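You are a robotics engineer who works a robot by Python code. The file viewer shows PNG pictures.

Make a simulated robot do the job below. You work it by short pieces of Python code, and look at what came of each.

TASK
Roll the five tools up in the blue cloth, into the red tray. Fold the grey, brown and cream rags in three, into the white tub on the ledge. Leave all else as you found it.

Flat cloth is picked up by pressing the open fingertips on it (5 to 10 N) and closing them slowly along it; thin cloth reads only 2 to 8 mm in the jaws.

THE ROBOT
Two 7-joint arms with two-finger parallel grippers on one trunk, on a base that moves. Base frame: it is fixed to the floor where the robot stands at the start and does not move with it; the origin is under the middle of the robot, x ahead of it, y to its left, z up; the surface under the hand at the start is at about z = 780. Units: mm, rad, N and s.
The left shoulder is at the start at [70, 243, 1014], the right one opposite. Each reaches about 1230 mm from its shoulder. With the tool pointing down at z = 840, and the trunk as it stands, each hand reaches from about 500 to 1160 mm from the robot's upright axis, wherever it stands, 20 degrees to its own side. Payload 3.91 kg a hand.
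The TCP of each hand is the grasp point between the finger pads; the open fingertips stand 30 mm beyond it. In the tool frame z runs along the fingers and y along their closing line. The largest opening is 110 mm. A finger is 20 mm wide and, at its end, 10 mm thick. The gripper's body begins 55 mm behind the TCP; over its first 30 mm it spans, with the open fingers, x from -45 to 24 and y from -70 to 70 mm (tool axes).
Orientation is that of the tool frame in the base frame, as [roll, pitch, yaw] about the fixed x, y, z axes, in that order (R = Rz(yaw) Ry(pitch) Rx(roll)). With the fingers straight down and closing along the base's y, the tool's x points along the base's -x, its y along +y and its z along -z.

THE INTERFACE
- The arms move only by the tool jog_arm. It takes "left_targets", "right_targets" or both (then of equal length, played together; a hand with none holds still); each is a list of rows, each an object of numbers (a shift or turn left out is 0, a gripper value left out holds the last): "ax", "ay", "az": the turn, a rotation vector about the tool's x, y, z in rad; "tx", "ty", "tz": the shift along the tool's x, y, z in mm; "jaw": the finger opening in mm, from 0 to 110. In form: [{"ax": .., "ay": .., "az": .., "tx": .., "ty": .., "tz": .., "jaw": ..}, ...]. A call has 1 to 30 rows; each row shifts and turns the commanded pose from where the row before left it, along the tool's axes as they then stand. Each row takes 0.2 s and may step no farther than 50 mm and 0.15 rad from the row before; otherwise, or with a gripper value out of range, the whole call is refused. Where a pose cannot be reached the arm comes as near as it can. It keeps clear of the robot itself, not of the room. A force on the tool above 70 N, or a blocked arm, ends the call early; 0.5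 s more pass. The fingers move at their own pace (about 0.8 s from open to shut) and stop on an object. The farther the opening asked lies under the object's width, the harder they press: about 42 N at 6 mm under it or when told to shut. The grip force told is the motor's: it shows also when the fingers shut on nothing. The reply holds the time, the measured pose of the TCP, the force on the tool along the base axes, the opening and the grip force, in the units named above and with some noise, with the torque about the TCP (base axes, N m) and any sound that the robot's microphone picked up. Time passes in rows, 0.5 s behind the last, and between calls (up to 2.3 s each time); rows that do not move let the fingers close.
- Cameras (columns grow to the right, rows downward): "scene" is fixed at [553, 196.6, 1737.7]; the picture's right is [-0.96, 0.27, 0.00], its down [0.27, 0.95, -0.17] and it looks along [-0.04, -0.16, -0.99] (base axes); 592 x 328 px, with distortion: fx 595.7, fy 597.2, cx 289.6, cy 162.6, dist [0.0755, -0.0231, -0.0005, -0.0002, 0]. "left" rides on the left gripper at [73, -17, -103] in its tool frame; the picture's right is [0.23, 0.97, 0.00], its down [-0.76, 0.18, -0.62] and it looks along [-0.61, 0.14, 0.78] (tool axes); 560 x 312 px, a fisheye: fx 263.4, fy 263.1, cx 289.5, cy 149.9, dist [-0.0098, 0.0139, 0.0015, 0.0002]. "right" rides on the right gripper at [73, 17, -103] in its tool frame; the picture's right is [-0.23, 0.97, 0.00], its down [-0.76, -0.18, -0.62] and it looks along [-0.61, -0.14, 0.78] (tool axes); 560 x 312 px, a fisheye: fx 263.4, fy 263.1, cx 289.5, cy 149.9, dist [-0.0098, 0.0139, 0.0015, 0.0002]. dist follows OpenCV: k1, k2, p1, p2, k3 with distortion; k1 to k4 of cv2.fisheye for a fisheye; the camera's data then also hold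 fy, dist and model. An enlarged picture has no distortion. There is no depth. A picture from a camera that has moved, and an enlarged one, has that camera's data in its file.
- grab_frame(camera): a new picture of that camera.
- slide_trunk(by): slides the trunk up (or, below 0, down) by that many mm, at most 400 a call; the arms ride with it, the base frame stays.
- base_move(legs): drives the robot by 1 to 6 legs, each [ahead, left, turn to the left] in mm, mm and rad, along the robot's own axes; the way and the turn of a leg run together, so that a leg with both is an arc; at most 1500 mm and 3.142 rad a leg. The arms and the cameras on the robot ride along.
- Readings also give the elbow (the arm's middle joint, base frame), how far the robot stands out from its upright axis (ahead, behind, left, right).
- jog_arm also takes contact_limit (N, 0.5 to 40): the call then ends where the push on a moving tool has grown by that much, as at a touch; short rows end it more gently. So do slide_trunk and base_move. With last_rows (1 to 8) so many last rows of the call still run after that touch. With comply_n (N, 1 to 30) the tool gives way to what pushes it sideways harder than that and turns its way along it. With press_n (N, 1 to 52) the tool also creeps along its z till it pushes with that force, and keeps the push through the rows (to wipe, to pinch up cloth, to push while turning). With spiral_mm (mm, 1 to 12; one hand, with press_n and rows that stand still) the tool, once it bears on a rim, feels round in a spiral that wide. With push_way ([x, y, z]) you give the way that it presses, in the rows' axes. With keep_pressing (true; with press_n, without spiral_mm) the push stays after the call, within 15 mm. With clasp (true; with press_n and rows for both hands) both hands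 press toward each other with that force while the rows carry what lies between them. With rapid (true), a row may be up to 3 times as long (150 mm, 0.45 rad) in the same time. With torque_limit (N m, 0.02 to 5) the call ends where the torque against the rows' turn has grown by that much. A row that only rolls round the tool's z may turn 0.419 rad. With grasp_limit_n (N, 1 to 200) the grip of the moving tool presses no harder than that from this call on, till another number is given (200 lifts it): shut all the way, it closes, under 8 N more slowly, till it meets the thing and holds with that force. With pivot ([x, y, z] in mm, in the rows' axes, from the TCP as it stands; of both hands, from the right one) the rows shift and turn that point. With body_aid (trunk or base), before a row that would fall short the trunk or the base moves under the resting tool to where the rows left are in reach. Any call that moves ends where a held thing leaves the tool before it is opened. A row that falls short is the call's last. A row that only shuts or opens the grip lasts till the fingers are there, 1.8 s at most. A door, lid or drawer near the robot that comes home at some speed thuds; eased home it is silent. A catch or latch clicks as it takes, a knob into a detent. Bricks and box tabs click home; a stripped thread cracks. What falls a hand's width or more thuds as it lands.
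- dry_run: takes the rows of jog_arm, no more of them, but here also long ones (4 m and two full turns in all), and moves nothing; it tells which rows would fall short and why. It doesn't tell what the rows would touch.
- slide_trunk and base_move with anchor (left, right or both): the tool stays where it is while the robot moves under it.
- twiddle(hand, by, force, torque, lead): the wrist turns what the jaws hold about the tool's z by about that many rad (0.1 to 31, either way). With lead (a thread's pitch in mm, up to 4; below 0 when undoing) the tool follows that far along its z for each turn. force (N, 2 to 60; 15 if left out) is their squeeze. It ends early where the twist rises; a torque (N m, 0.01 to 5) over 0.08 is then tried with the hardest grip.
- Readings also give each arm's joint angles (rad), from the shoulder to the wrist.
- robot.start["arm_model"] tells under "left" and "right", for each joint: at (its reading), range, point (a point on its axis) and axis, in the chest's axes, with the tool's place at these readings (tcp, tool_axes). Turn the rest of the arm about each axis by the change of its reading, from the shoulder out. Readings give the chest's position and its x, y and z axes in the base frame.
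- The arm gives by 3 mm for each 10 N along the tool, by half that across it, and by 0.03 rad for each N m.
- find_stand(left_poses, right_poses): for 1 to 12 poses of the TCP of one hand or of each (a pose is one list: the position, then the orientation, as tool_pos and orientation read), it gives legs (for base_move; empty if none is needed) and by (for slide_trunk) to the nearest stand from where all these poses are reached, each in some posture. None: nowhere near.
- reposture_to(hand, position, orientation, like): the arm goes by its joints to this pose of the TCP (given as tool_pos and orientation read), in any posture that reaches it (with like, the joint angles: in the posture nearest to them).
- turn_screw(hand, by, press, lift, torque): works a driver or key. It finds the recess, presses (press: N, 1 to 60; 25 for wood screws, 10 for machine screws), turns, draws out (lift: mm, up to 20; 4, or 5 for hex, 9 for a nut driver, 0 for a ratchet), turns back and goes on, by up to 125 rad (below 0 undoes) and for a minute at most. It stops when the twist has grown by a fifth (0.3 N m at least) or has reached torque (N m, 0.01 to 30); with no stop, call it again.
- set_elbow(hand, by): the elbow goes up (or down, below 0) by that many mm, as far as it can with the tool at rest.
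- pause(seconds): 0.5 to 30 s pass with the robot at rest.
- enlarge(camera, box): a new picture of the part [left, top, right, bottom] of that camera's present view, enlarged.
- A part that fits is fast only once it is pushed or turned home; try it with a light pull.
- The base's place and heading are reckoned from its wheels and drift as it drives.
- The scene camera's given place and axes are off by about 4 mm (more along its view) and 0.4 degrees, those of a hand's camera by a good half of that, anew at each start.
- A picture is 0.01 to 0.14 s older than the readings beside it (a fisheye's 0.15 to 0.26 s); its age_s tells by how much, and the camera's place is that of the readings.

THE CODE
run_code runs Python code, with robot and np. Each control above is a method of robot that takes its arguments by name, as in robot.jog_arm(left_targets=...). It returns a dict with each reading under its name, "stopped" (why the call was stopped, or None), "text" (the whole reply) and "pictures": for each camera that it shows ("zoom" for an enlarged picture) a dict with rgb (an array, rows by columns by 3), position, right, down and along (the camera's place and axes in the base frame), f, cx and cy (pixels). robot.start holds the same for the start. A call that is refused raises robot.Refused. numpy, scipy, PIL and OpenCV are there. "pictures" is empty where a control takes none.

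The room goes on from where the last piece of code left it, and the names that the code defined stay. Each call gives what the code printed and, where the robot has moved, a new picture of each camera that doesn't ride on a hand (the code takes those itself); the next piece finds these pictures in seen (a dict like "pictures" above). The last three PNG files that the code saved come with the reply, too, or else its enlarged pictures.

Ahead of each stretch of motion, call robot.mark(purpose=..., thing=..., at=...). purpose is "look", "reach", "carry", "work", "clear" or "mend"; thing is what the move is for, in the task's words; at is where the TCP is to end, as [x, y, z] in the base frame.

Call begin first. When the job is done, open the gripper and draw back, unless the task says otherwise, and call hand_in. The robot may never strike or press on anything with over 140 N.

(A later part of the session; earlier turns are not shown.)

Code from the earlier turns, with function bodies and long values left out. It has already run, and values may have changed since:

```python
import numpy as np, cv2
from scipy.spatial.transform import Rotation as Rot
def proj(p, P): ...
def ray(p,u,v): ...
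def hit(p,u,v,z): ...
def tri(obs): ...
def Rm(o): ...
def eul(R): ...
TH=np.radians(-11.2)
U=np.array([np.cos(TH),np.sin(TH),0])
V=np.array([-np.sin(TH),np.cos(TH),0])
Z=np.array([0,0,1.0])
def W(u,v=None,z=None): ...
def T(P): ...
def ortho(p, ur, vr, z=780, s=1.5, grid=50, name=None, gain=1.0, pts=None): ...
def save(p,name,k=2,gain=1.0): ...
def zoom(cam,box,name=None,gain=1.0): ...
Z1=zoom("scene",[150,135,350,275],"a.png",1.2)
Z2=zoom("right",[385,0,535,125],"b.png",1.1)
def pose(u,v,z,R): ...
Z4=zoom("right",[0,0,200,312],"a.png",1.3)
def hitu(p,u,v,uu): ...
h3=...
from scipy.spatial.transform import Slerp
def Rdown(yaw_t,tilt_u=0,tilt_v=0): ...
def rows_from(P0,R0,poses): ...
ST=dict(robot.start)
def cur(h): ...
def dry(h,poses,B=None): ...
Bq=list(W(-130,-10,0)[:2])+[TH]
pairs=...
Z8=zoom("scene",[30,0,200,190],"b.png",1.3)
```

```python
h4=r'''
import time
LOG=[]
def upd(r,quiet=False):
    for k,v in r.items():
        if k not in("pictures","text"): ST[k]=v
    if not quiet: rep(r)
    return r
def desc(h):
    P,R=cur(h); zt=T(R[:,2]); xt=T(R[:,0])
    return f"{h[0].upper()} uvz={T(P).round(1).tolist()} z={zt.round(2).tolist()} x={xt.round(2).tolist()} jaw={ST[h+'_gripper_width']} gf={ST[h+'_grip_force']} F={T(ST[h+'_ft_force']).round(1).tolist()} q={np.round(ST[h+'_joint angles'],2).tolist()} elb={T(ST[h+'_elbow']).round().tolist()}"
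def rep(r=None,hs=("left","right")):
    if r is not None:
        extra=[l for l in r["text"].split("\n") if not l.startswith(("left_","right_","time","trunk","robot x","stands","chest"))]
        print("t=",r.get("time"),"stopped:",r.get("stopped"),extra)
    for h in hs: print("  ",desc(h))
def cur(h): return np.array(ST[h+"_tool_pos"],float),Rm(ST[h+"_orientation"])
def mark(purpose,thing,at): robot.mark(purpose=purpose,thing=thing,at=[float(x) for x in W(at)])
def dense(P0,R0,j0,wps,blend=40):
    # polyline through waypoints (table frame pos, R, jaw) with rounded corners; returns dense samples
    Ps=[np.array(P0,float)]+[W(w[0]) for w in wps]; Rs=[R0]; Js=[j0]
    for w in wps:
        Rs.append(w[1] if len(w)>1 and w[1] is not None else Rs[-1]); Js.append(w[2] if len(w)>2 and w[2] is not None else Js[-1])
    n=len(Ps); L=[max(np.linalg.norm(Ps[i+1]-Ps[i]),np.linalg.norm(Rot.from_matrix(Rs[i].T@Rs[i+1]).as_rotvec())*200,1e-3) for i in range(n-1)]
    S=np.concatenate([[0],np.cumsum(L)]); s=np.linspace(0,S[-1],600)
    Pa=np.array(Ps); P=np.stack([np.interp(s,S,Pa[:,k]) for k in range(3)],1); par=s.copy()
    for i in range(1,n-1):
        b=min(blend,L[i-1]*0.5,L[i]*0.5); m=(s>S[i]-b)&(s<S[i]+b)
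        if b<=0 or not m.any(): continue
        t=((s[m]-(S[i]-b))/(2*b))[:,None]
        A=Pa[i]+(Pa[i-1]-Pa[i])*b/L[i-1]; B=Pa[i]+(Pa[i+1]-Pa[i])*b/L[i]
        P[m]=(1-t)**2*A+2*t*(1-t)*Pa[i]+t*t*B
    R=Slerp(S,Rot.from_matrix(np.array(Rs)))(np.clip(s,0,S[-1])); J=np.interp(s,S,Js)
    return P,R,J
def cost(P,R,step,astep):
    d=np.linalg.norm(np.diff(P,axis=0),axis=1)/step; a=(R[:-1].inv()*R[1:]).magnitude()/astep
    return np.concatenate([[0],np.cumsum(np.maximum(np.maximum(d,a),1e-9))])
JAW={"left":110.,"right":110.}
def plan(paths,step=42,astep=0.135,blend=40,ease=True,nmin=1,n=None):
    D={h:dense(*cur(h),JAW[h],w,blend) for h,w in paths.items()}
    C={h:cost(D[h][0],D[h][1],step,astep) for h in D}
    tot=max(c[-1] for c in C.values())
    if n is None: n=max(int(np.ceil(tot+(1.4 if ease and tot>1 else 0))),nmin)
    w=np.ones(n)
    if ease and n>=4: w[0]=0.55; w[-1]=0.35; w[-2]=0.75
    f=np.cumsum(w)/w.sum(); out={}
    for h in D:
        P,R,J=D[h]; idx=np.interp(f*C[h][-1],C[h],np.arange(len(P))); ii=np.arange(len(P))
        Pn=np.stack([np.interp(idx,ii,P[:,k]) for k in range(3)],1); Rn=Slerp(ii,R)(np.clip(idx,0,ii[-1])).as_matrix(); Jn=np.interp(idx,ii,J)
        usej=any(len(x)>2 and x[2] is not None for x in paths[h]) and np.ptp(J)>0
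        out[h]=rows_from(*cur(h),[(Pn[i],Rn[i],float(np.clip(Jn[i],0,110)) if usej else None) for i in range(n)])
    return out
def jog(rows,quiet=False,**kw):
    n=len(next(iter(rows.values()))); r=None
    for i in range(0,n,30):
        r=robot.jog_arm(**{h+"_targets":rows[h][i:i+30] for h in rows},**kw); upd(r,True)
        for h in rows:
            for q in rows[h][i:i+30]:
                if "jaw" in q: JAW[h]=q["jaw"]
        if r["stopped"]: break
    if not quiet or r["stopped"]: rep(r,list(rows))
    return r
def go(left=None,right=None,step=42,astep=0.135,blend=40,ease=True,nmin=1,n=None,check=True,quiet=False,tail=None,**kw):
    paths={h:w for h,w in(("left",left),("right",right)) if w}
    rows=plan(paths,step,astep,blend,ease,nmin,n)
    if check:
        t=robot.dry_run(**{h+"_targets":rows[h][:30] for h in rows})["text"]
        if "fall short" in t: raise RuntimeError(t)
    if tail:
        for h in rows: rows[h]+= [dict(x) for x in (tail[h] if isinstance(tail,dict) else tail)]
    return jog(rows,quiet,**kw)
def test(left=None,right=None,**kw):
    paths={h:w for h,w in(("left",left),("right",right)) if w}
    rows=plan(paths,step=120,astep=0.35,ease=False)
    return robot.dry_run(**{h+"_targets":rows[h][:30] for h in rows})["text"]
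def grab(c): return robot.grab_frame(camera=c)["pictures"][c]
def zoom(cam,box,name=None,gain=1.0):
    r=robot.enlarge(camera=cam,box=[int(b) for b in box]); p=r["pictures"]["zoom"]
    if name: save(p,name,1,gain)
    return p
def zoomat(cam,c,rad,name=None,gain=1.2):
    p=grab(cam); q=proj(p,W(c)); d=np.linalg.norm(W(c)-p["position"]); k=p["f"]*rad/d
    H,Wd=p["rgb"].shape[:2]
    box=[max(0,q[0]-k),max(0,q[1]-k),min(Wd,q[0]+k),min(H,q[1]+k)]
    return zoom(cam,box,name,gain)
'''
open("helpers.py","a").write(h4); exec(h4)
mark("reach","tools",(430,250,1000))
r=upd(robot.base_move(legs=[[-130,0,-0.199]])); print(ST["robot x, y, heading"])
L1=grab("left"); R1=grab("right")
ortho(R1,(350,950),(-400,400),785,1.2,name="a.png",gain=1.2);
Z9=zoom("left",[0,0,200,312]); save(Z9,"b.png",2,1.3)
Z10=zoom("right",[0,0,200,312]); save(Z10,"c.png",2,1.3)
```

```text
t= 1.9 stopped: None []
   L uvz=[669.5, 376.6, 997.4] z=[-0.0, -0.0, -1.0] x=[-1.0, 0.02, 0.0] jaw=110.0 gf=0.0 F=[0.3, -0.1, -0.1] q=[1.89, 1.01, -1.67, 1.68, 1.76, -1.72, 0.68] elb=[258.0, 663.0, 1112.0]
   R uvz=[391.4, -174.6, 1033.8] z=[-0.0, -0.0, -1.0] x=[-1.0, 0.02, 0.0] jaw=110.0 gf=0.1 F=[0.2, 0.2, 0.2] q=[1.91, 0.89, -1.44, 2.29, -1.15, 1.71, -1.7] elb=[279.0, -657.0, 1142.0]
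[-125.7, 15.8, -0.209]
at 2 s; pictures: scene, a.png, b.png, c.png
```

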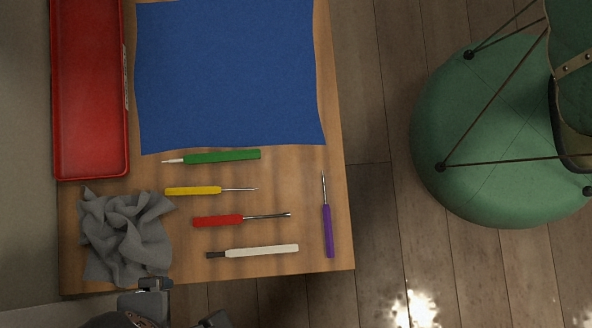

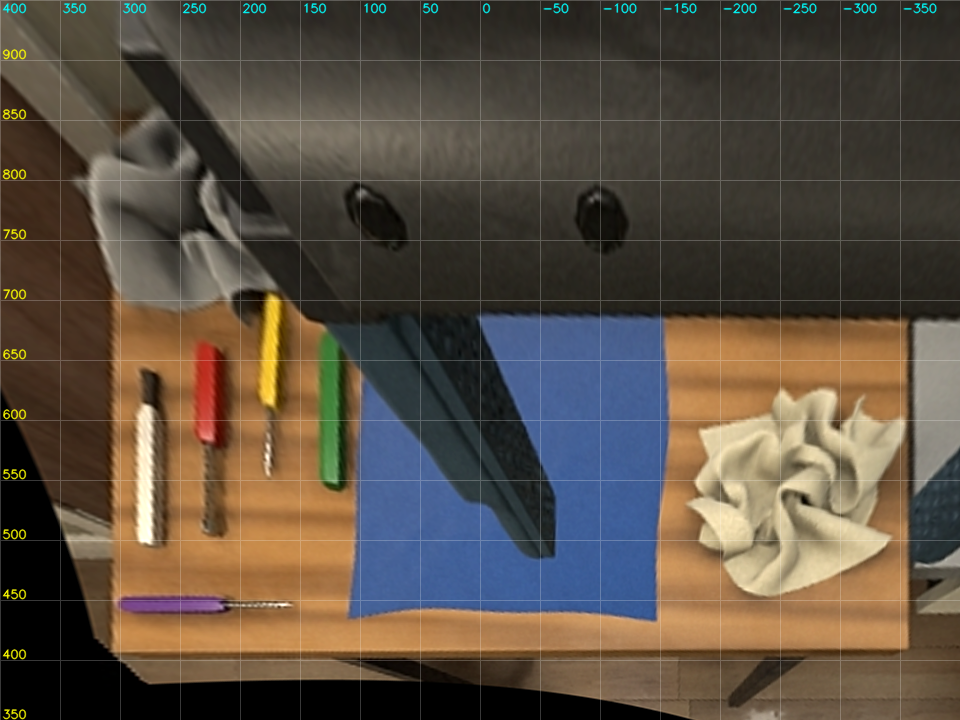

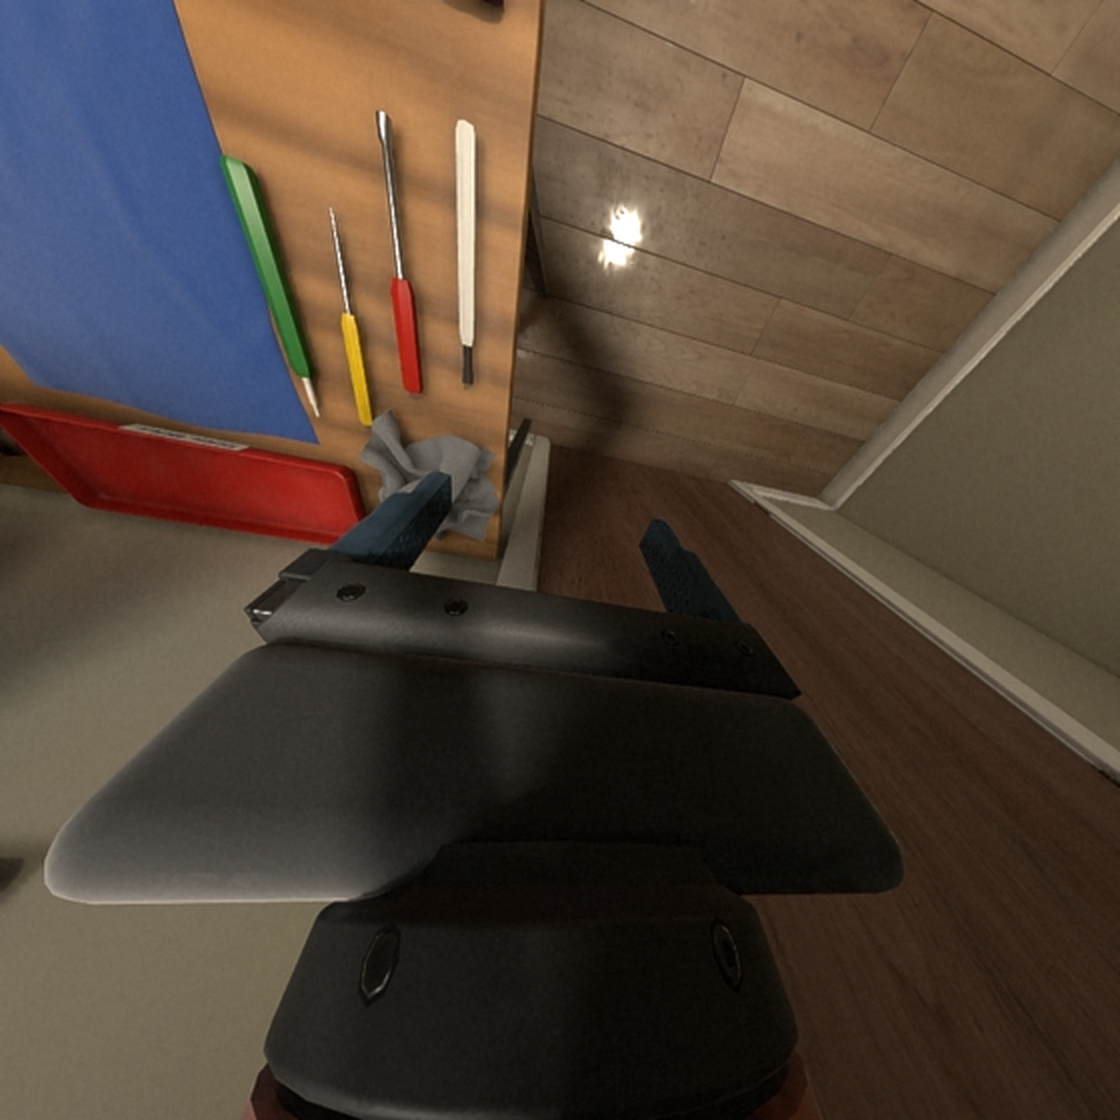

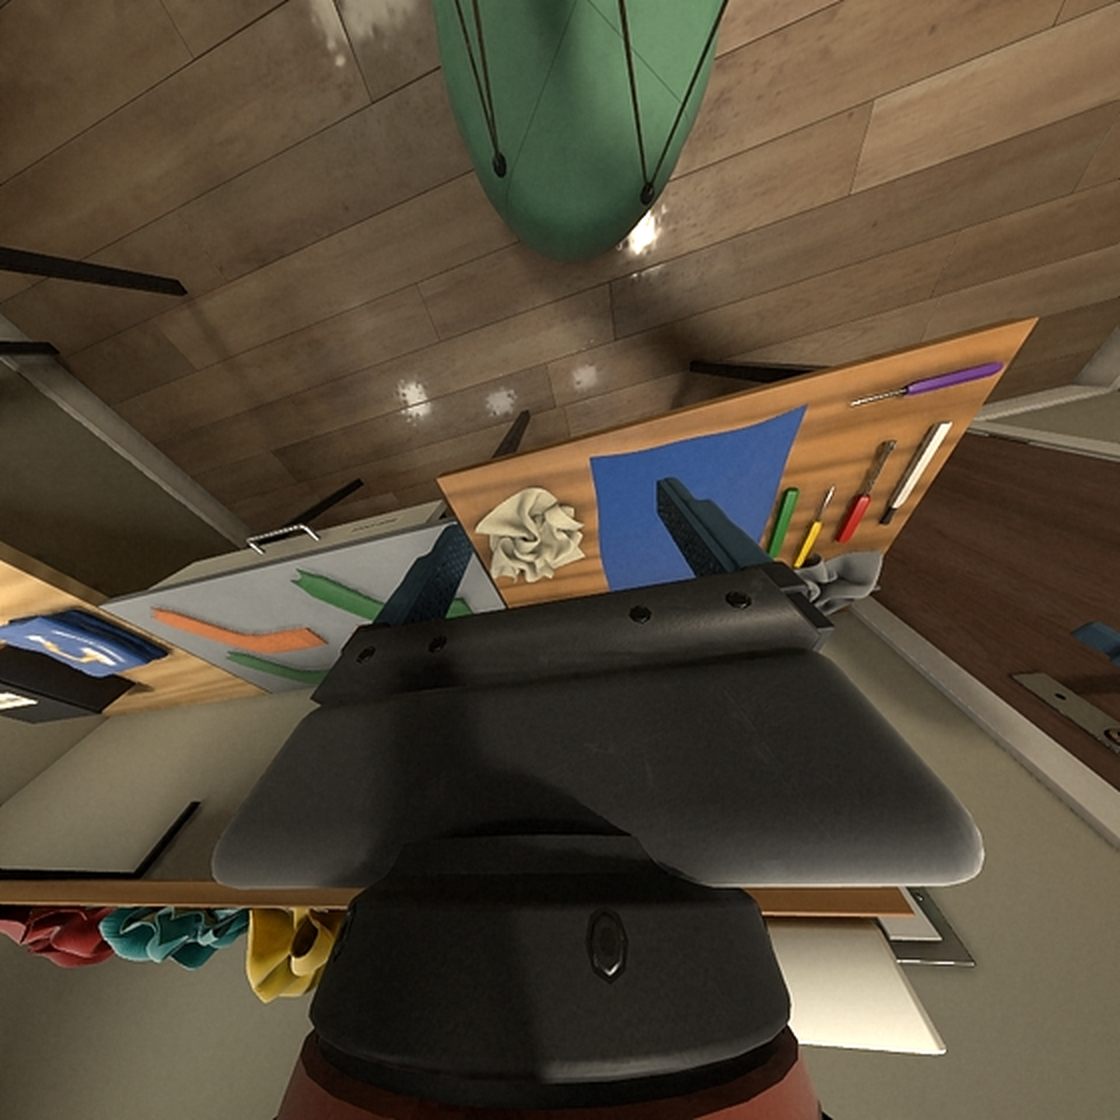

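```python
print(T(Z10["position"]),T(Z4["position"]))
for nm,p,uvs in [("Z4",Z4,[(0,438),(100,438),(0,469),(160,469.5),(62,490)]),("Z10",Z10,[(0,440),(100,441),(0,451),(170,452),(385,457),(456,457),(450,444),(472,526),(437,460),(398,526),(97,401),(72,436)])]:
    for uv in uvs: print(nm,uv,[hitu(p,*uv,uu).round().tolist() for uu in (865,750,700,650,600)])
Z11=zoom("left",[60,0,280,130],"a.png",1.2)
ortho(Z11,(400,760),(50,330),787,2.5,grid=20,name="b.png",gain=1.2);
ortho(Z1,(400,760),(50,330),787,2.5,grid=20,name="c.png",gain=1.2);
print(T(hit(Z8,3,10,1130)),T(hit(Z8,3,10,1000)),hitu(Z8,3,10,865))
```

```text
[ 319.86019371 -156.34982084 1136.1       ] [ 466.5267114   -48.61026177 1136.5       ]
Z4 (0, 438) [[865.0, -633.0, 1130.0], [750.0, -464.0, 1132.0], [700.0, -391.0, 1133.0], [650.0, -318.0, 1133.0], [600.0, -244.0, 1134.0]]
Z4 (100, 438) [[865.0, -422.0, 1130.0], [750.0, -315.0, 1132.0], [700.0, -268.0, 1133.0], [650.0, -221.0, 1133.0], [600.0, -174.0, 1134.0]]
Z4 (0, 469) [[865.0, -570.0, 1166.0], [750.0, -419.0, 1157.0], [700.0, -354.0, 1154.0], [650.0, -289.0, 1150.0], [600.0, -223.0, 1146.0]]
Z4 (160, 469.5) [[865.0, -274.0, 1165.0], [750.0, -209.0, 1157.0], [700.0, -181.0, 1153.0], [650.0, -152.0, 1150.0], [600.0, -124.0, 1146.0]]
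Z4 (62, 490) [[865.0, -426.0, 1185.0], [750.0, -317.0, 1171.0], [700.0, -270.0, 1165.0], [650.0, -223.0, 1159.0], [600.0, -175.0, 1153.0]]
Z10 (0, 440) [[865.0, -1479.0, 1128.0], [750.0, -1200.0, 1130.0], [700.0, -1079.0, 1131.0], [650.0, -958.0, 1131.0], [600.0, -836.0, 1132.0]]
Z10 (100, 441) [[865.0, -934.0, 1131.0], [750.0, -770.0, 1132.0], [700.0, -699.0, 1133.0], [650.0, -627.0, 1133.0], [600.0, -556.0, 1133.0]]
Z10 (0, 451) [[865.0, -1409.0, 1155.0], [750.0, -1145.0, 1151.0], [700.0, -1030.0, 1150.0], [650.0, -915.0, 1148.0], [600.0, -800.0, 1146.0]]
Z10 (170, 452) [[865.0, -630.0, 1152.0], [750.0, -530.0, 1148.0], [700.0, -487.0, 1147.0], [650.0, -443.0, 1145.0], [600.0, -400.0, 1144.0]]
Z10 (385, 457) [[865.0, -45.0, 1154.0], [750.0, -69.0, 1150.0], [700.0, -79.0, 1148.0], [650.0, -89.0, 1147.0], [600.0, -99.0, 1145.0]]
Z10 (456, 457) [[865.0, 94.0, 1152.0], [750.0, 41.0, 1149.0], [700.0, 18.0, 1147.0], [650.0, -5.0, 1146.0], [600.0, -28.0, 1144.0]]
Z10 (450, 444) [[865.0, 98.0, 1135.0], [750.0, 44.0, 1135.0], [700.0, 21.0, 1135.0], [650.0, -2.0, 1135.0], [600.0, -26.0, 1136.0]]
Z10 (472, 526) [[865.0, 53.0, 1224.0], [750.0, 9.0, 1206.0], [700.0, -10.0, 1198.0], [650.0, -30.0, 1189.0], [600.0, -49.0, 1181.0]]
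Z10 (437, 460) [[865.0, 55.0, 1157.0], [750.0, 11.0, 1152.0], [700.0, -9.0, 1150.0], [650.0, -28.0, 1148.0], [600.0, -48.0, 1147.0]]
Z10 (398, 526) [[865.0, -67.0, 1230.0], [750.0, -86.0, 1210.0], [700.0, -94.0, 1202.0], [650.0, -102.0, 1193.0], [600.0, -110.0, 1184.0]]
Z10 (97, 401) [[865.0, -1106.0, 1022.0], [750.0, -905.0, 1046.0], [700.0, -818.0, 1057.0], [650.0, -731.0, 1067.0], [600.0, -644.0, 1078.0]]
Z10 (72, 436) [[865.0, -1087.0, 1119.0], [750.0, -891.0, 1123.0], [700.0, -806.0, 1124.0], [650.0, -720.0, 1126.0], [600.0, -635.0, 1127.0]]
[ 804.34259783    3.2548474  1130.        ] [ 868.53202214  -60.28247234 1000.        ] [ 865.          -56.78633225 1007.15324811]
at 2 s; pictures: a.png, b.png, c.png
```

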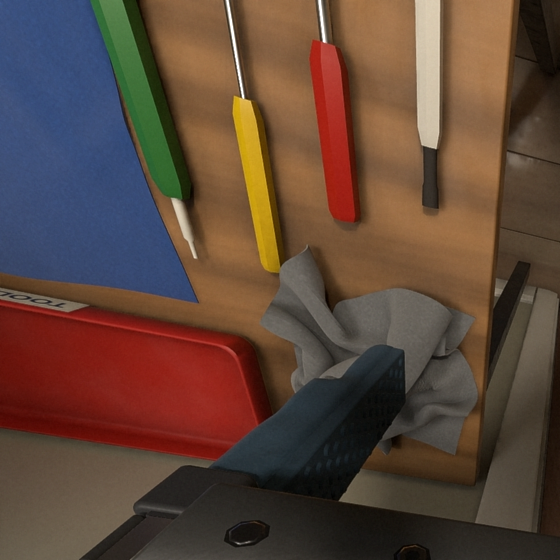

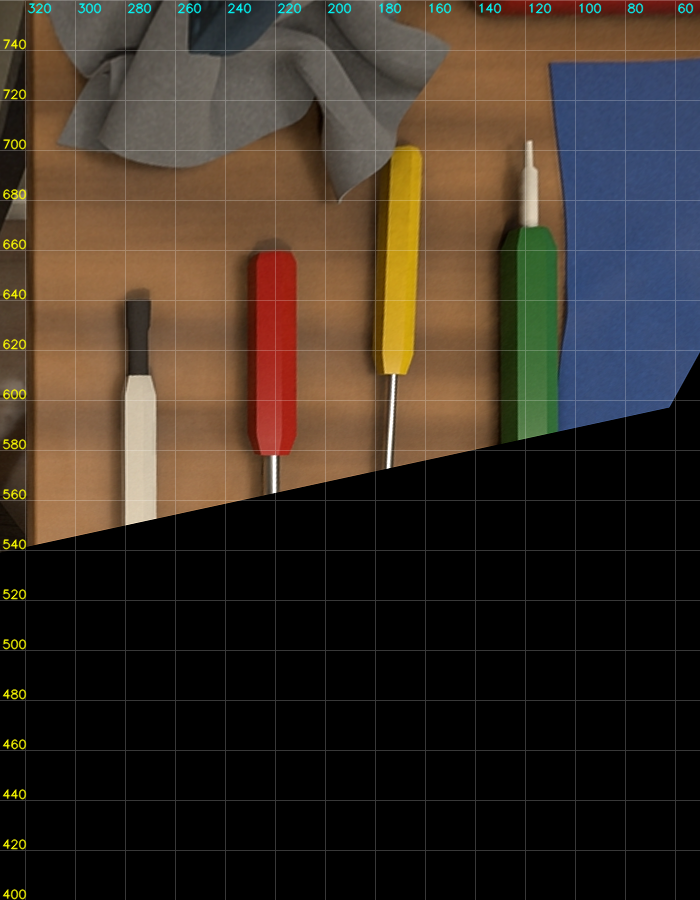

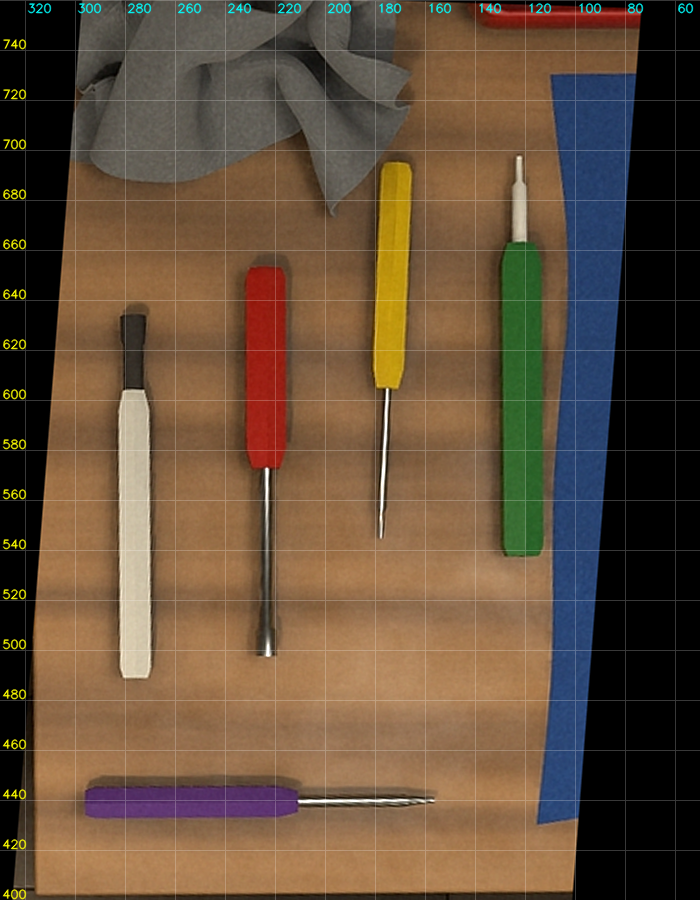

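```python
mark("reach","red tool",(595,222,812))
go(left=[((598,235,900),Rdown(0),40),((595,222,850),Rdown(0),38)])
p=zoomat("left",(590,222,790),130,"a.png",1.2)
ortho(p,(480,720),(130,320),787,3,grid=20,name="b.png",gain=1.2);
save(zoom("right",[0,0,200,312]),"c.png",2,1.2)
```

```text
t= 4.6 stopped: None ["left joints allow a turn about the tool's z of: [4.014, -1.92]"]
   L uvz=[593.7, 221.2, 852.3] z=[-0.0, 0.0, -1.0] x=[-1.0, 0.0, 0.0] jaw=39.6 gf=0.0 F=[0.0, 0.0, 0.1] q=[1.74, 0.92, -1.72, 1.97, 1.66, -1.52, 1.05] elb=[304.0, 634.0, 1072.0]
at 5 s; pictures: scene, a.png, b.png, c.png
```

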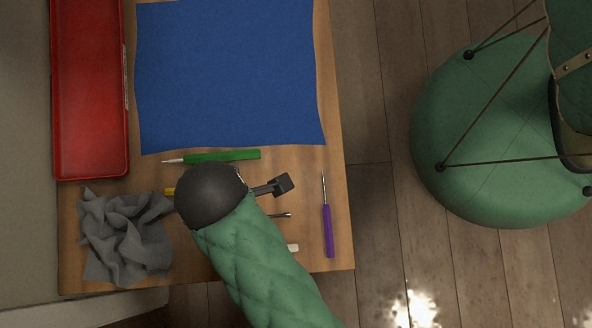

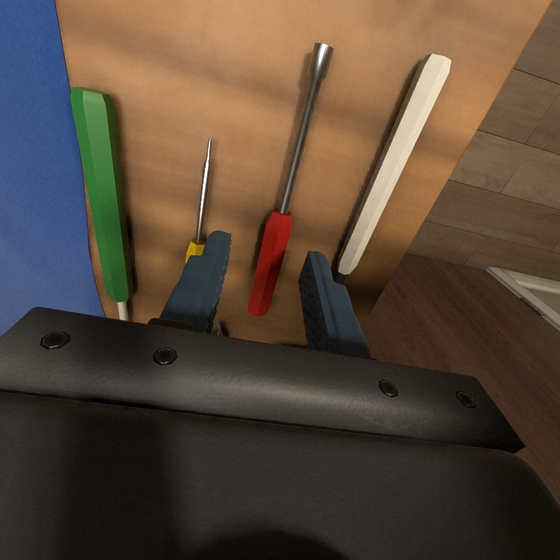

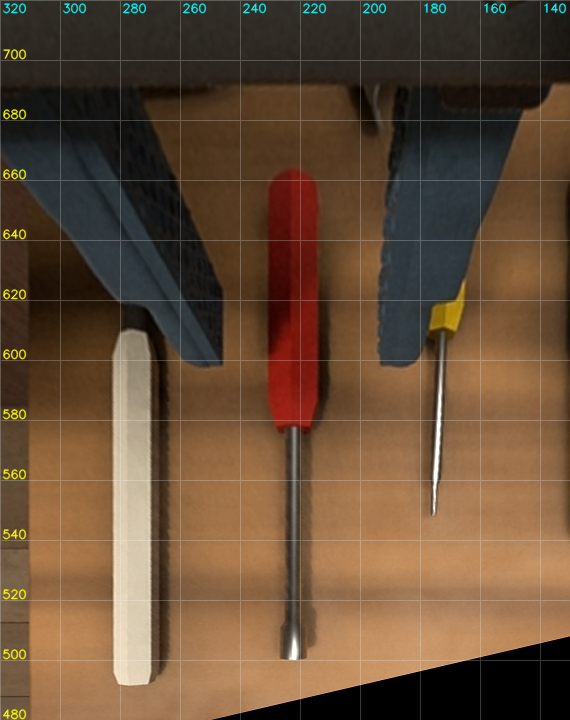

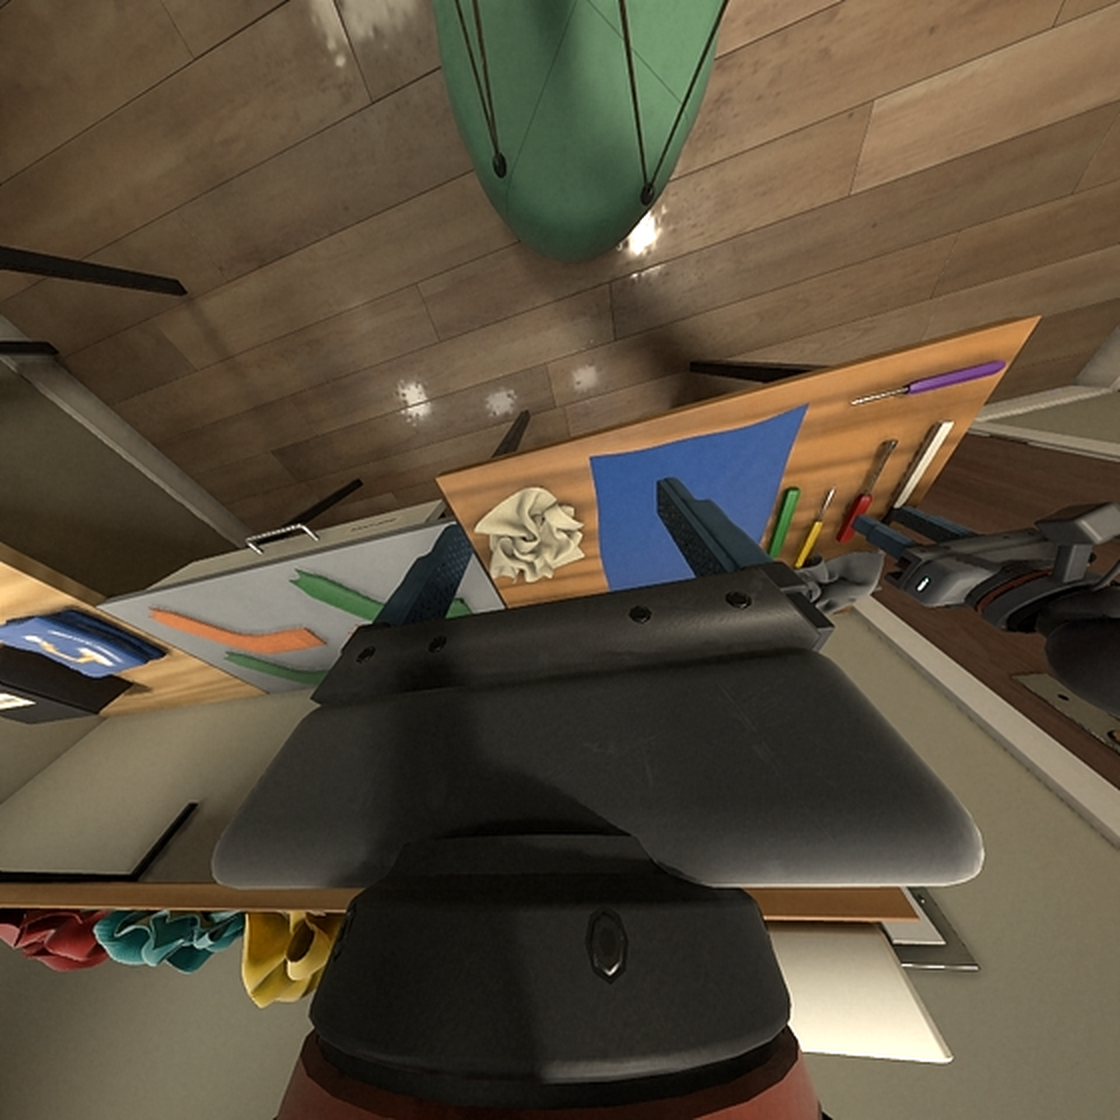

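```python
r=go(left=[((596,222,818),Rdown(0),36)],quiet=True)
r=go(left=[((596,222,802),Rdown(0))],step=4,ease=False,contact_limit=3)
```

```text
t= 6.8 stopped: stopped in row 4 (left hand): the force on the tool changed by as much as was asked; the commanded pose now lies on the row's line, as far along as the tool got ["left joints allow a turn about the tool's z of: [4.014, -1.92]", "stopped in row 4 (left hand): the force on the tool changed by as much as was asked; the commanded pose now lies on the row's line, as far along as the tool got"]
   L uvz=[596.3, 222.3, 810.4] z=[0.0, 0.0, -1.0] x=[-1.0, 0.0, -0.0] jaw=36.4 gf=0.1 F=[0.0, 0.0, 0.1] q=[1.69, 0.92, -1.74, 1.97, 1.6, -1.47, 1.05] elb=[307.0, 635.0, 1052.0]
at 7 s; pictures: scene
```

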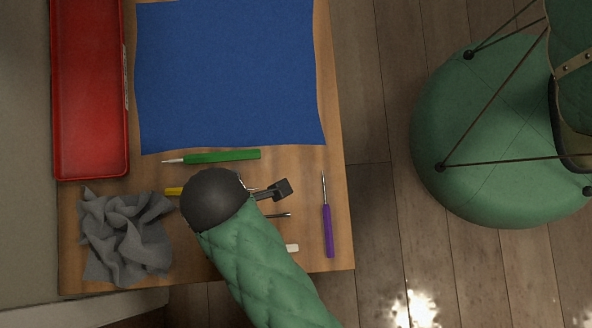

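```python
def shut(h,jaw=0,limit=None,dz=0,**kw):
    rows={h:[dict(jaw=jaw,tz=-dz)]+([dict(jaw=jaw)] if dz else [])}
    if limit: kw["grasp_limit_n"]=limit
    return jog(rows,**kw)
shut("left",0,15,dz=1.5)
assert 8<ST["left_gripper_width"]<20
mark("carry","red tool",(617,-37,814))
go(left=[((596,218,845),Rdown(0)),((617,-30,845),Rdown(-90)),((617,-37,822),Rdown(-90))],blend=25)
r=go(left=[((617,-37,812),Rdown(-90))],step=4,ease=False,contact_limit=2)
p=zoomat("left",(617,-20,790),150,"a.png",1.2)
```

```text
t= 7.6 stopped: None ["left joints allow a turn about the tool's z of: [4.014, -1.92]"]
   L uvz=[595.9, 222.2, 811.5] z=[0.0, 0.0, -1.0] x=[-1.0, 0.0, -0.0] jaw=27.6 gf=0.1 F=[0.1, 0.1, 0.0] q=[1.69, 0.92, -1.74, 1.96, 1.6, -1.47, 1.05] elb=[307.0, 635.0, 1053.0]
Traceback (most recent call last):
  File "code13", line 7, in <module>
    assert 8<ST["left_gripper_width"]<20
           ^^^^^^^^^^^^^^^^^^^^^^^^^^^^^
AssertionError
at 8 s; pictures: scene
```

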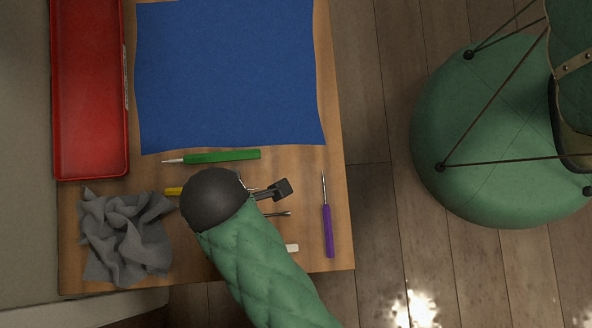

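```python
jog({"left":[dict(jaw=0)]})
if 8<ST["left_gripper_width"]<20 and ST["left_grip_force"]>5:
    mark("carry","red tool",(617,-37,814))
    go(left=[((596,218,845),Rdown(0)),((617,-30,845),Rdown(-90)),((617,-37,822),Rdown(-90))],blend=25)
    r=go(left=[((617,-37,812),Rdown(-90))],step=4,ease=False,contact_limit=2)
    p=zoomat("left",(617,-20,790),150,"a.png",1.2)
```

```text
t= 8.8 stopped: None ["left joints allow a turn about the tool's z of: [4.014, -1.92]"]
   L uvz=[596.3, 222.0, 811.6] z=[-0.0, -0.0, -1.0] x=[-1.0, 0.0, 0.0] jaw=17.6 gf=12.0 F=[0.0, 0.0, 0.3] q=[1.69, 0.92, -1.74, 1.96, 1.61, -1.48, 1.05] elb=[307.0, 634.0, 1052.0]
t= 12.8 stopped: None ["left joints allow a turn about the tool's z of: [2.618, -3.316]"]
   L uvz=[617.2, -37.2, 822.1] z=[0.01, 0.0, -1.0] x=[-0.0, 1.0, 0.0] jaw=17.6 gf=12.1 F=[-0.0, 0.1, -0.6] q=[1.66, 0.48, -1.67, 1.79, 1.62, -1.49, -0.25] elb=[447.0, 437.0, 1055.0]
t= 14.4 stopped: stopped in row 3 (left hand): the force on the tool changed by as much as was asked; the commanded pose now lies on the row's line, as far along as the tool got ["left joints allow a turn about the tool's z of: [2.618, -3.316]", "stopped in row 3 (left hand): the force on the tool changed by as much as was asked; the commanded pose now lies on the row's line, as far along as the tool got"]
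   L uvz=[617.6, -36.0, 812.1] z=[-0.0, -0.0, -1.0] x=[-0.0, 1.0, -0.0] jaw=17.6 gf=12.6 F=[0.2, 0.0, 0.4] q=[1.65, 0.48, -1.67, 1.78, 1.62, -1.48, -0.26] elb=[446.0, 438.0, 1048.0]
at 14 s; pictures: scene, a.png
```

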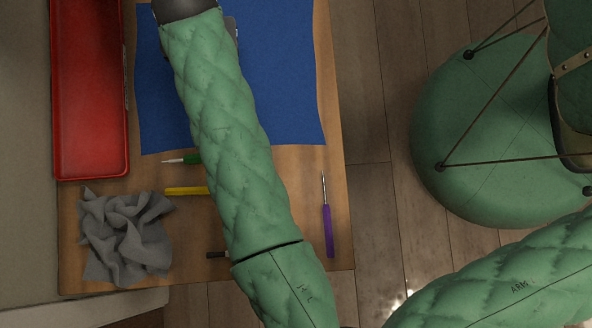

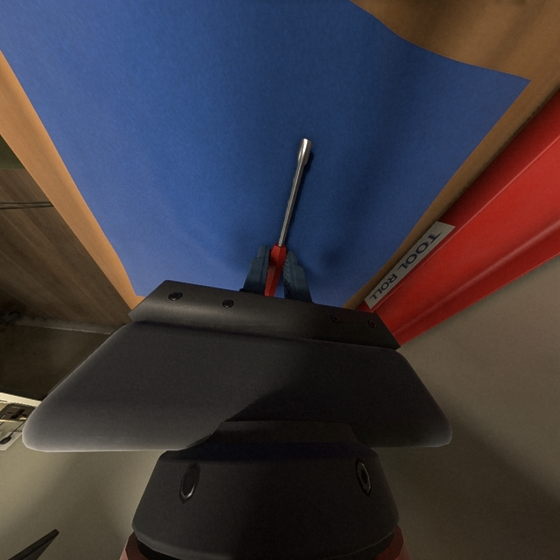

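```python
mark("clear","red tool",(617,-30,845))
jog({"left":[dict(jaw=27)]},quiet=True)
mark("reach","green tool",(591,120,813))
go(left=[((617,-34,850),Rdown(-90),28),((591,120,850),Rdown(0),31),((591,120,838),Rdown(0),31)],blend=25)
p=zoomat("left",(590,120,790),130,"a.png",1.2)
ortho(p,(480,720),(-120,240),787,2.5,grid=20,name="b.png",gain=1.2);
```

```text
t= 18.9 stopped: None ["left joints allow a turn about the tool's z of: [4.189, -1.745]"]
   L uvz=[591.1, 119.6, 837.8] z=[0.0, -0.0, -1.0] x=[-1.0, 0.0, -0.0] jaw=29.6 gf=0.1 F=[0.0, 0.0, 0.0] q=[1.71, 0.76, -1.7, 1.96, 1.64, -1.49, 1.2] elb=[365.0, 571.0, 1068.0]
at 19 s; pictures: scene, a.png, b.png
```

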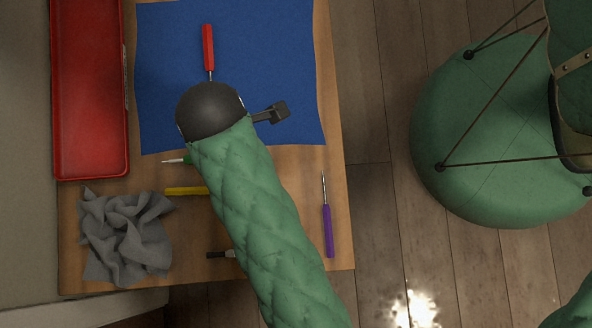

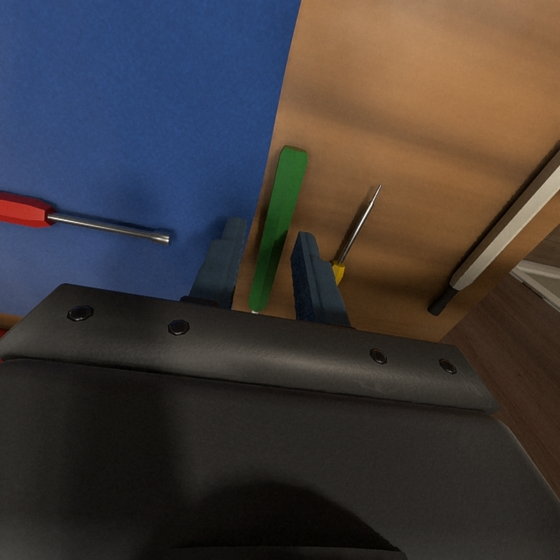

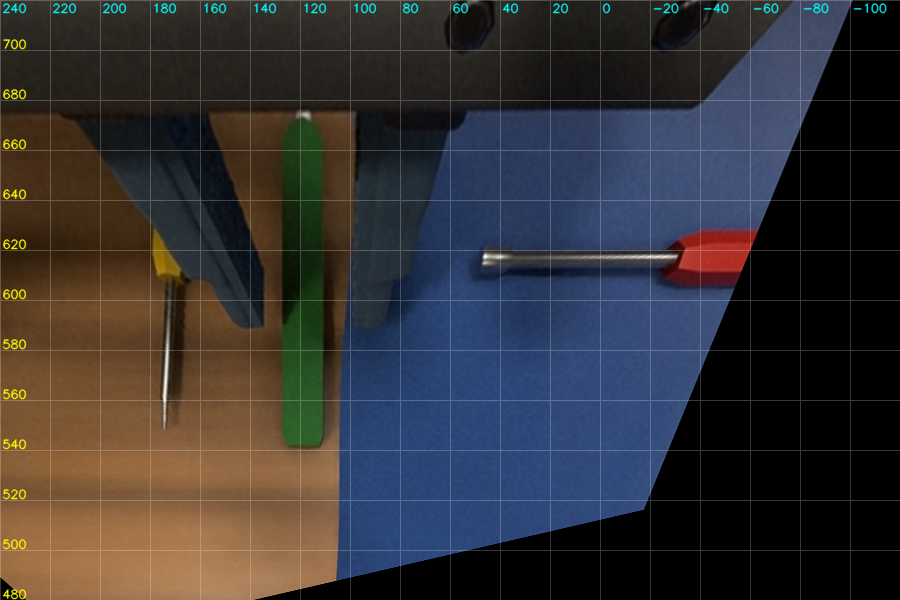

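```python
S=grab("scene")
for uv in [(207,24),(210,70),(136,3),(313,0)]: print(T(hit(S,*uv,790)).round(1))
print(T(hit(p,170,239,790)).round(1),T(hit(p,48,213,790)).round(1), T(p["position"]))
go(left=[((591,119.5,813.5),Rdown(0))],step=12,quiet=True)
jog({"left":[dict(jaw=0),dict(jaw=0)]})
```

```text
[ 611.3 -103.4  790. ]
[611.  -23.7 790. ]
[ 727.1 -148.3  790. ]
[ 431.3 -132.   790. ]
[614.3  49.2 790. ] [612.9 -26.9 790. ] [518.45422304 102.5547591  940.5       ]
t= 21.6 stopped: None ["left joints allow a turn about the tool's z of: [4.189, -1.745]"]
   L uvz=[590.5, 119.5, 813.9] z=[-0.0, 0.01, -1.0] x=[-1.0, 0.0, 0.0] jaw=17.6 gf=12.8 F=[0.3, 0.6, 1.5] q=[1.68, 0.76, -1.72, 1.95, 1.61, -1.48, 1.2] elb=[368.0, 569.0, 1056.0]
at 22 s; pictures: scene
```

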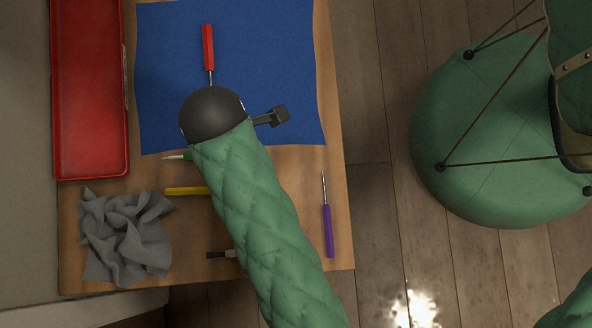

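```python
mark("carry","green tool",(640,8,815))
go(left=[((591,119,845),Rdown(0)),((640,12,845),Rdown(-90)),((640,8,822),Rdown(-90))],blend=25,quiet=True)
r=go(left=[((640,8,814.5),Rdown(-90))],step=4,ease=False,contact_limit=2)
p=zoomat("left",(630,10,790),130,"a.png",1.2)
mark("clear","green tool",(640,10,850))
jog({"left":[dict(jaw=23)]},quiet=True)
mark("reach","white brush",(535,275,812))
go(left=[((640,10,852),Rdown(-90),24),((535,275,852),Rdown(0),32),((535,275,838),Rdown(0),32)],blend=25)
p=zoomat("left",(535,275,790),130,"b.png",1.2)
ortho(p,(420,700),(130,330),787,2.5,grid=20,name="c.png",gain=1.2);
```

```text
t= 26.6 stopped: stopped in row 3 (left hand): the force on the tool changed by as much as was asked; the commanded pose now lies on the row's line, as far along as the tool got ["left joints allow a turn about the tool's z of: [2.618, -3.316]", "stopped in row 3 (left hand): the force on the tool changed by as much as was asked; the commanded pose now lies on the row's line, as far along as the tool got"]
   L uvz=[640.6, 8.0, 814.5] z=[-0.0, 0.0, -1.0] x=[0.0, 1.0, 0.0] jaw=17.6 gf=12.3 F=[-0.1, -0.2, 1.1] q=[1.65, 0.54, -1.68, 1.76, 1.62, -1.49, -0.34] elb=[434.0, 467.0, 1048.0]
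t= 31.4 stopped: None ["left joints allow a turn about the tool's z of: [4.014, -1.92]"]
   L uvz=[535.0, 275.9, 837.3] z=[0.0, -0.0, -1.0] x=[-1.0, 0.01, -0.0] jaw=31.6 gf=0.0 F=[0.1, 0.0, 0.0] q=[1.73, 1.08, -1.72, 2.1, 1.62, -1.52, 1.03] elb=[238.0, 685.0, 1053.0]
at 31 s; pictures: scene, a.png, b.png, c.png
```

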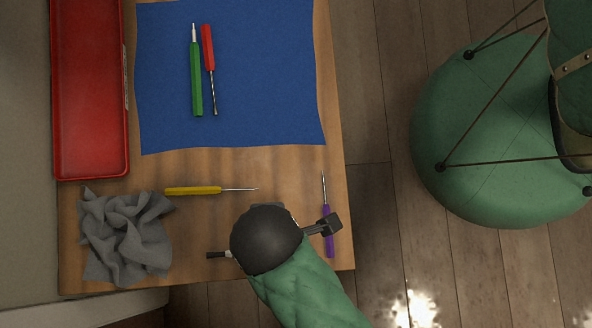

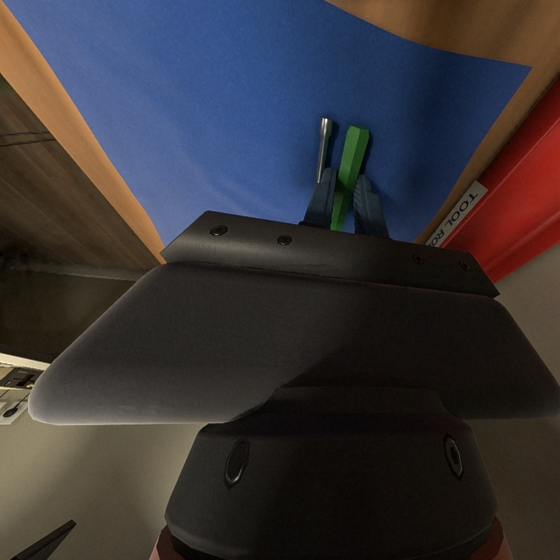

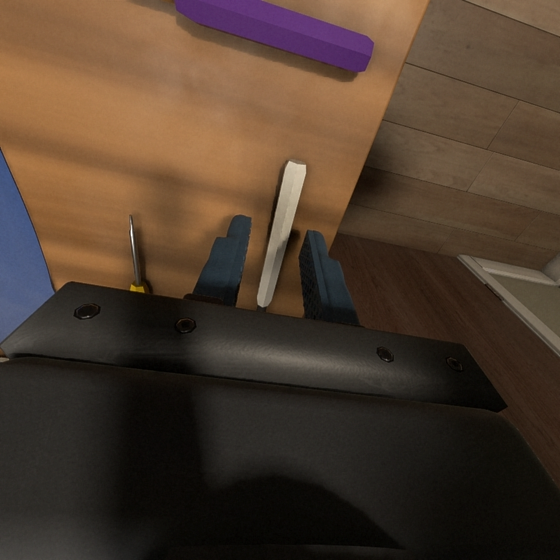

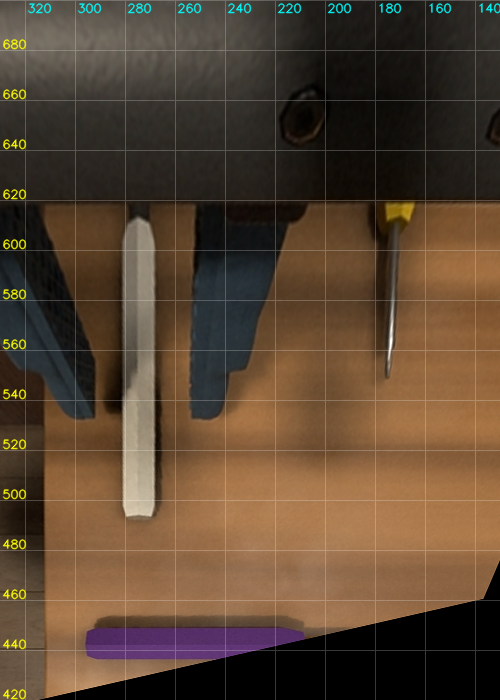

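```python
S=grab("scene")
for uv in [(207,24),(216,115),(193,24),(198,116)]: print(T(hit(S,*uv,790)).round(1))
go(left=[((535,275,812),Rdown(0))],step=12,quiet=True)
jog({"left":[dict(jaw=0),dict(jaw=0)]})
assert 8<ST["left_gripper_width"]<20 and ST["left_grip_force"]>5
mark("carry","white brush",(593,8,814))
go(left=[((535,272,848),Rdown(0)),((593,14,848),Rdown(-90)),((593,8,822),Rdown(-90))],blend=25,quiet=True)
r=go(left=[((593,8,813.5),Rdown(-90))],step=4,ease=False,contact_limit=2)
p=zoomat("left",(600,10,790),130,"a.png",1.2)
mark("clear","white brush",(593,10,850))
jog({"left":[dict(jaw=20)]},quiet=True)
mark("reach","yellow tool",(632,172,812))
go(left=[((593,10,852),Rdown(-90),22),((632,172,852),Rdown(-2),32),((632,172,838),Rdown(-2),32)],blend=25)
p=zoomat("left",(620,172,790),130,"b.png",1.2)
ortho(p,(500,720),(0,260),787,2.5,grid=20,name="c.png",gain=1.2);
```

```text
[ 611.3 -103.4  790. ]
[605.6  53.  790. ]
[ 634.5 -105.   790. ]
[634.9  52.5 790. ]
t= 34.6 stopped: None ["left joints allow a turn about the tool's z of: [4.014, -1.92]"]
   L uvz=[535.1, 274.9, 811.8] z=[-0.0, -0.0, -1.0] x=[-1.0, -0.0, 0.0] jaw=13.6 gf=11.7 F=[0.1, -0.1, 0.1] q=[1.69, 1.08, -1.72, 2.1, 1.59, -1.5, 1.04] elb=[243.0, 684.0, 1042.0]
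t= 39.8 stopped: None ["left joints allow a turn about the tool's z of: [2.618, -3.316]"]
   L uvz=[592.8, 7.7, 813.1] z=[0.0, 0.0, -1.0] x=[-0.0, 1.0, 0.0] jaw=13.6 gf=12.5 F=[-0.0, 0.1, -0.1] q=[1.65, 0.57, -1.68, 1.88, 1.61, -1.49, -0.24] elb=[425.0, 483.0, 1048.0]
t= 44.3 stopped: None ["left joints allow a turn about the tool's z of: [4.014, -1.92]"]
   L uvz=[632.5, 171.5, 837.3] z=[-0.0, 0.0, -1.0] x=[-1.0, 0.04, 0.0] jaw=32.4 gf=0.1 F=[0.1, 0.0, 0.0] q=[1.71, 0.81, -1.71, 1.87, 1.64, -1.5, 1.03] elb=[350.0, 590.0, 1064.0]
at 44 s; pictures: scene, a.png, b.png, c.png
```

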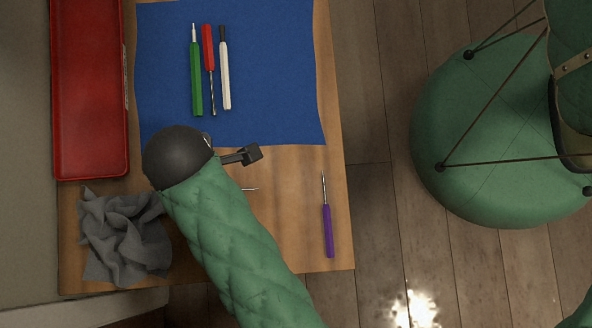

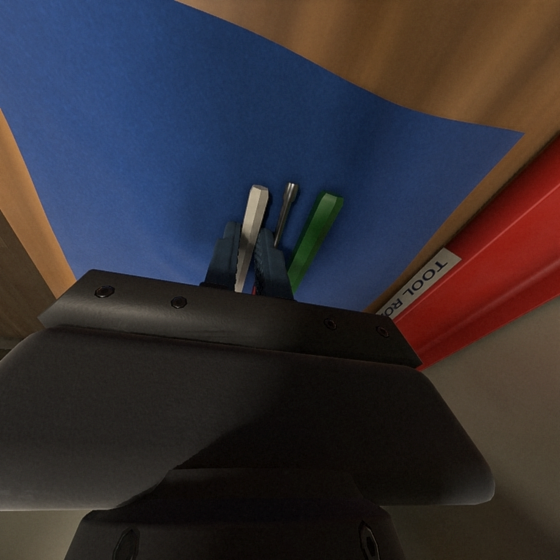

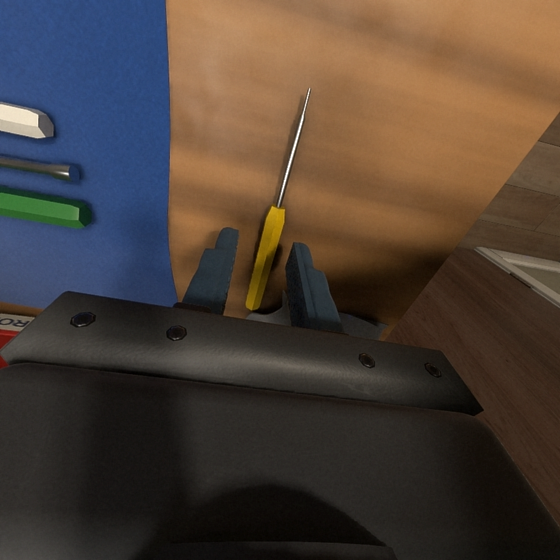

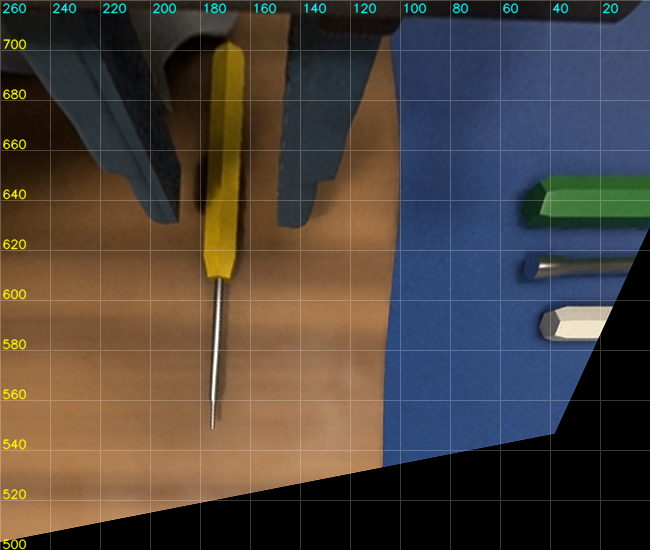

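```python
go(left=[((632,171.5,812),Rdown(-2))],step=12,quiet=True)
jog({"left":[dict(jaw=0),dict(jaw=0)]})
assert 8<ST["left_gripper_width"]<20 and ST["left_grip_force"]>5
mark("carry","yellow tool",(627,-29,827))
go(left=[((630,170,852),Rdown(-2)),((627,-22,852),Rdown(-90)),((627,-29,835),Rdown(-90))],blend=25,quiet=True)
r=go(left=[((627,-29,826.5),Rdown(-90))],step=4,ease=False,contact_limit=2)
mark("clear","yellow tool",(627,-25,860))
jog({"left":[dict(jaw=21)]},quiet=True)
mark("reach","purple tool",(443,238,812))
go(left=[((622,-22,860),Rdown(-90),22),((443,238,856),Rdown(-90),32),((443,238,838),Rdown(-90),32)],blend=25)
p=zoomat("left",(443,238,790),130,"b.png",1.2)
ortho(p,(380,520),(120,330),787,3,grid=20,name="c.png",gain=1.2);
q=zoomat("scene",(615,-25,790),110,"a.png",1.4)
```

```text
t= 47.4 stopped: None ["left joints allow a turn about the tool's z of: [4.014, -1.92]"]
   L uvz=[632.5, 172.1, 812.3] z=[-0.0, 0.0, -1.0] x=[-1.0, 0.04, 0.0] jaw=13.6 gf=12.4 F=[-0.1, 0.1, -0.1] q=[1.68, 0.81, -1.72, 1.87, 1.61, -1.48, 1.03] elb=[351.0, 589.0, 1051.0]
t= 53.0 stopped: stopped in row 3 (left hand): the force on the tool changed by as much as was asked; the commanded pose now lies on the row's line, as far along as the tool got ["left joints allow a turn about the tool's z of: [2.618, -3.316]", "stopped in row 3 (left hand): the force on the tool changed by as much as was asked; the commanded pose now lies on the row's line, as far along as the tool got"]
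   L uvz=[627.1, -29.5, 828.2] z=[-0.0, 0.0, -1.0] x=[0.0, 1.0, 0.0] jaw=13.6 gf=12.4 F=[-0.0, 0.1, 1.1] q=[1.67, 0.48, -1.67, 1.76, 1.64, -1.5, -0.28] elb=[445.0, 441.0, 1057.0]
t= 56.6 stopped: None ["left joints allow a turn about the tool's z of: [2.618, -3.316]"]
   L uvz=[442.4, 237.8, 838.0] z=[-0.0, -0.0, -1.0] x=[-0.01, 1.0, -0.0] jaw=31.6 gf=0.1 F=[0.1, 0.1, -0.1] q=[1.71, 1.11, -1.68, 2.31, 1.62, -1.54, -0.35] elb=[227.0, 693.0, 1045.0]
at 57 s; pictures: scene, b.png, c.png, a.png
```

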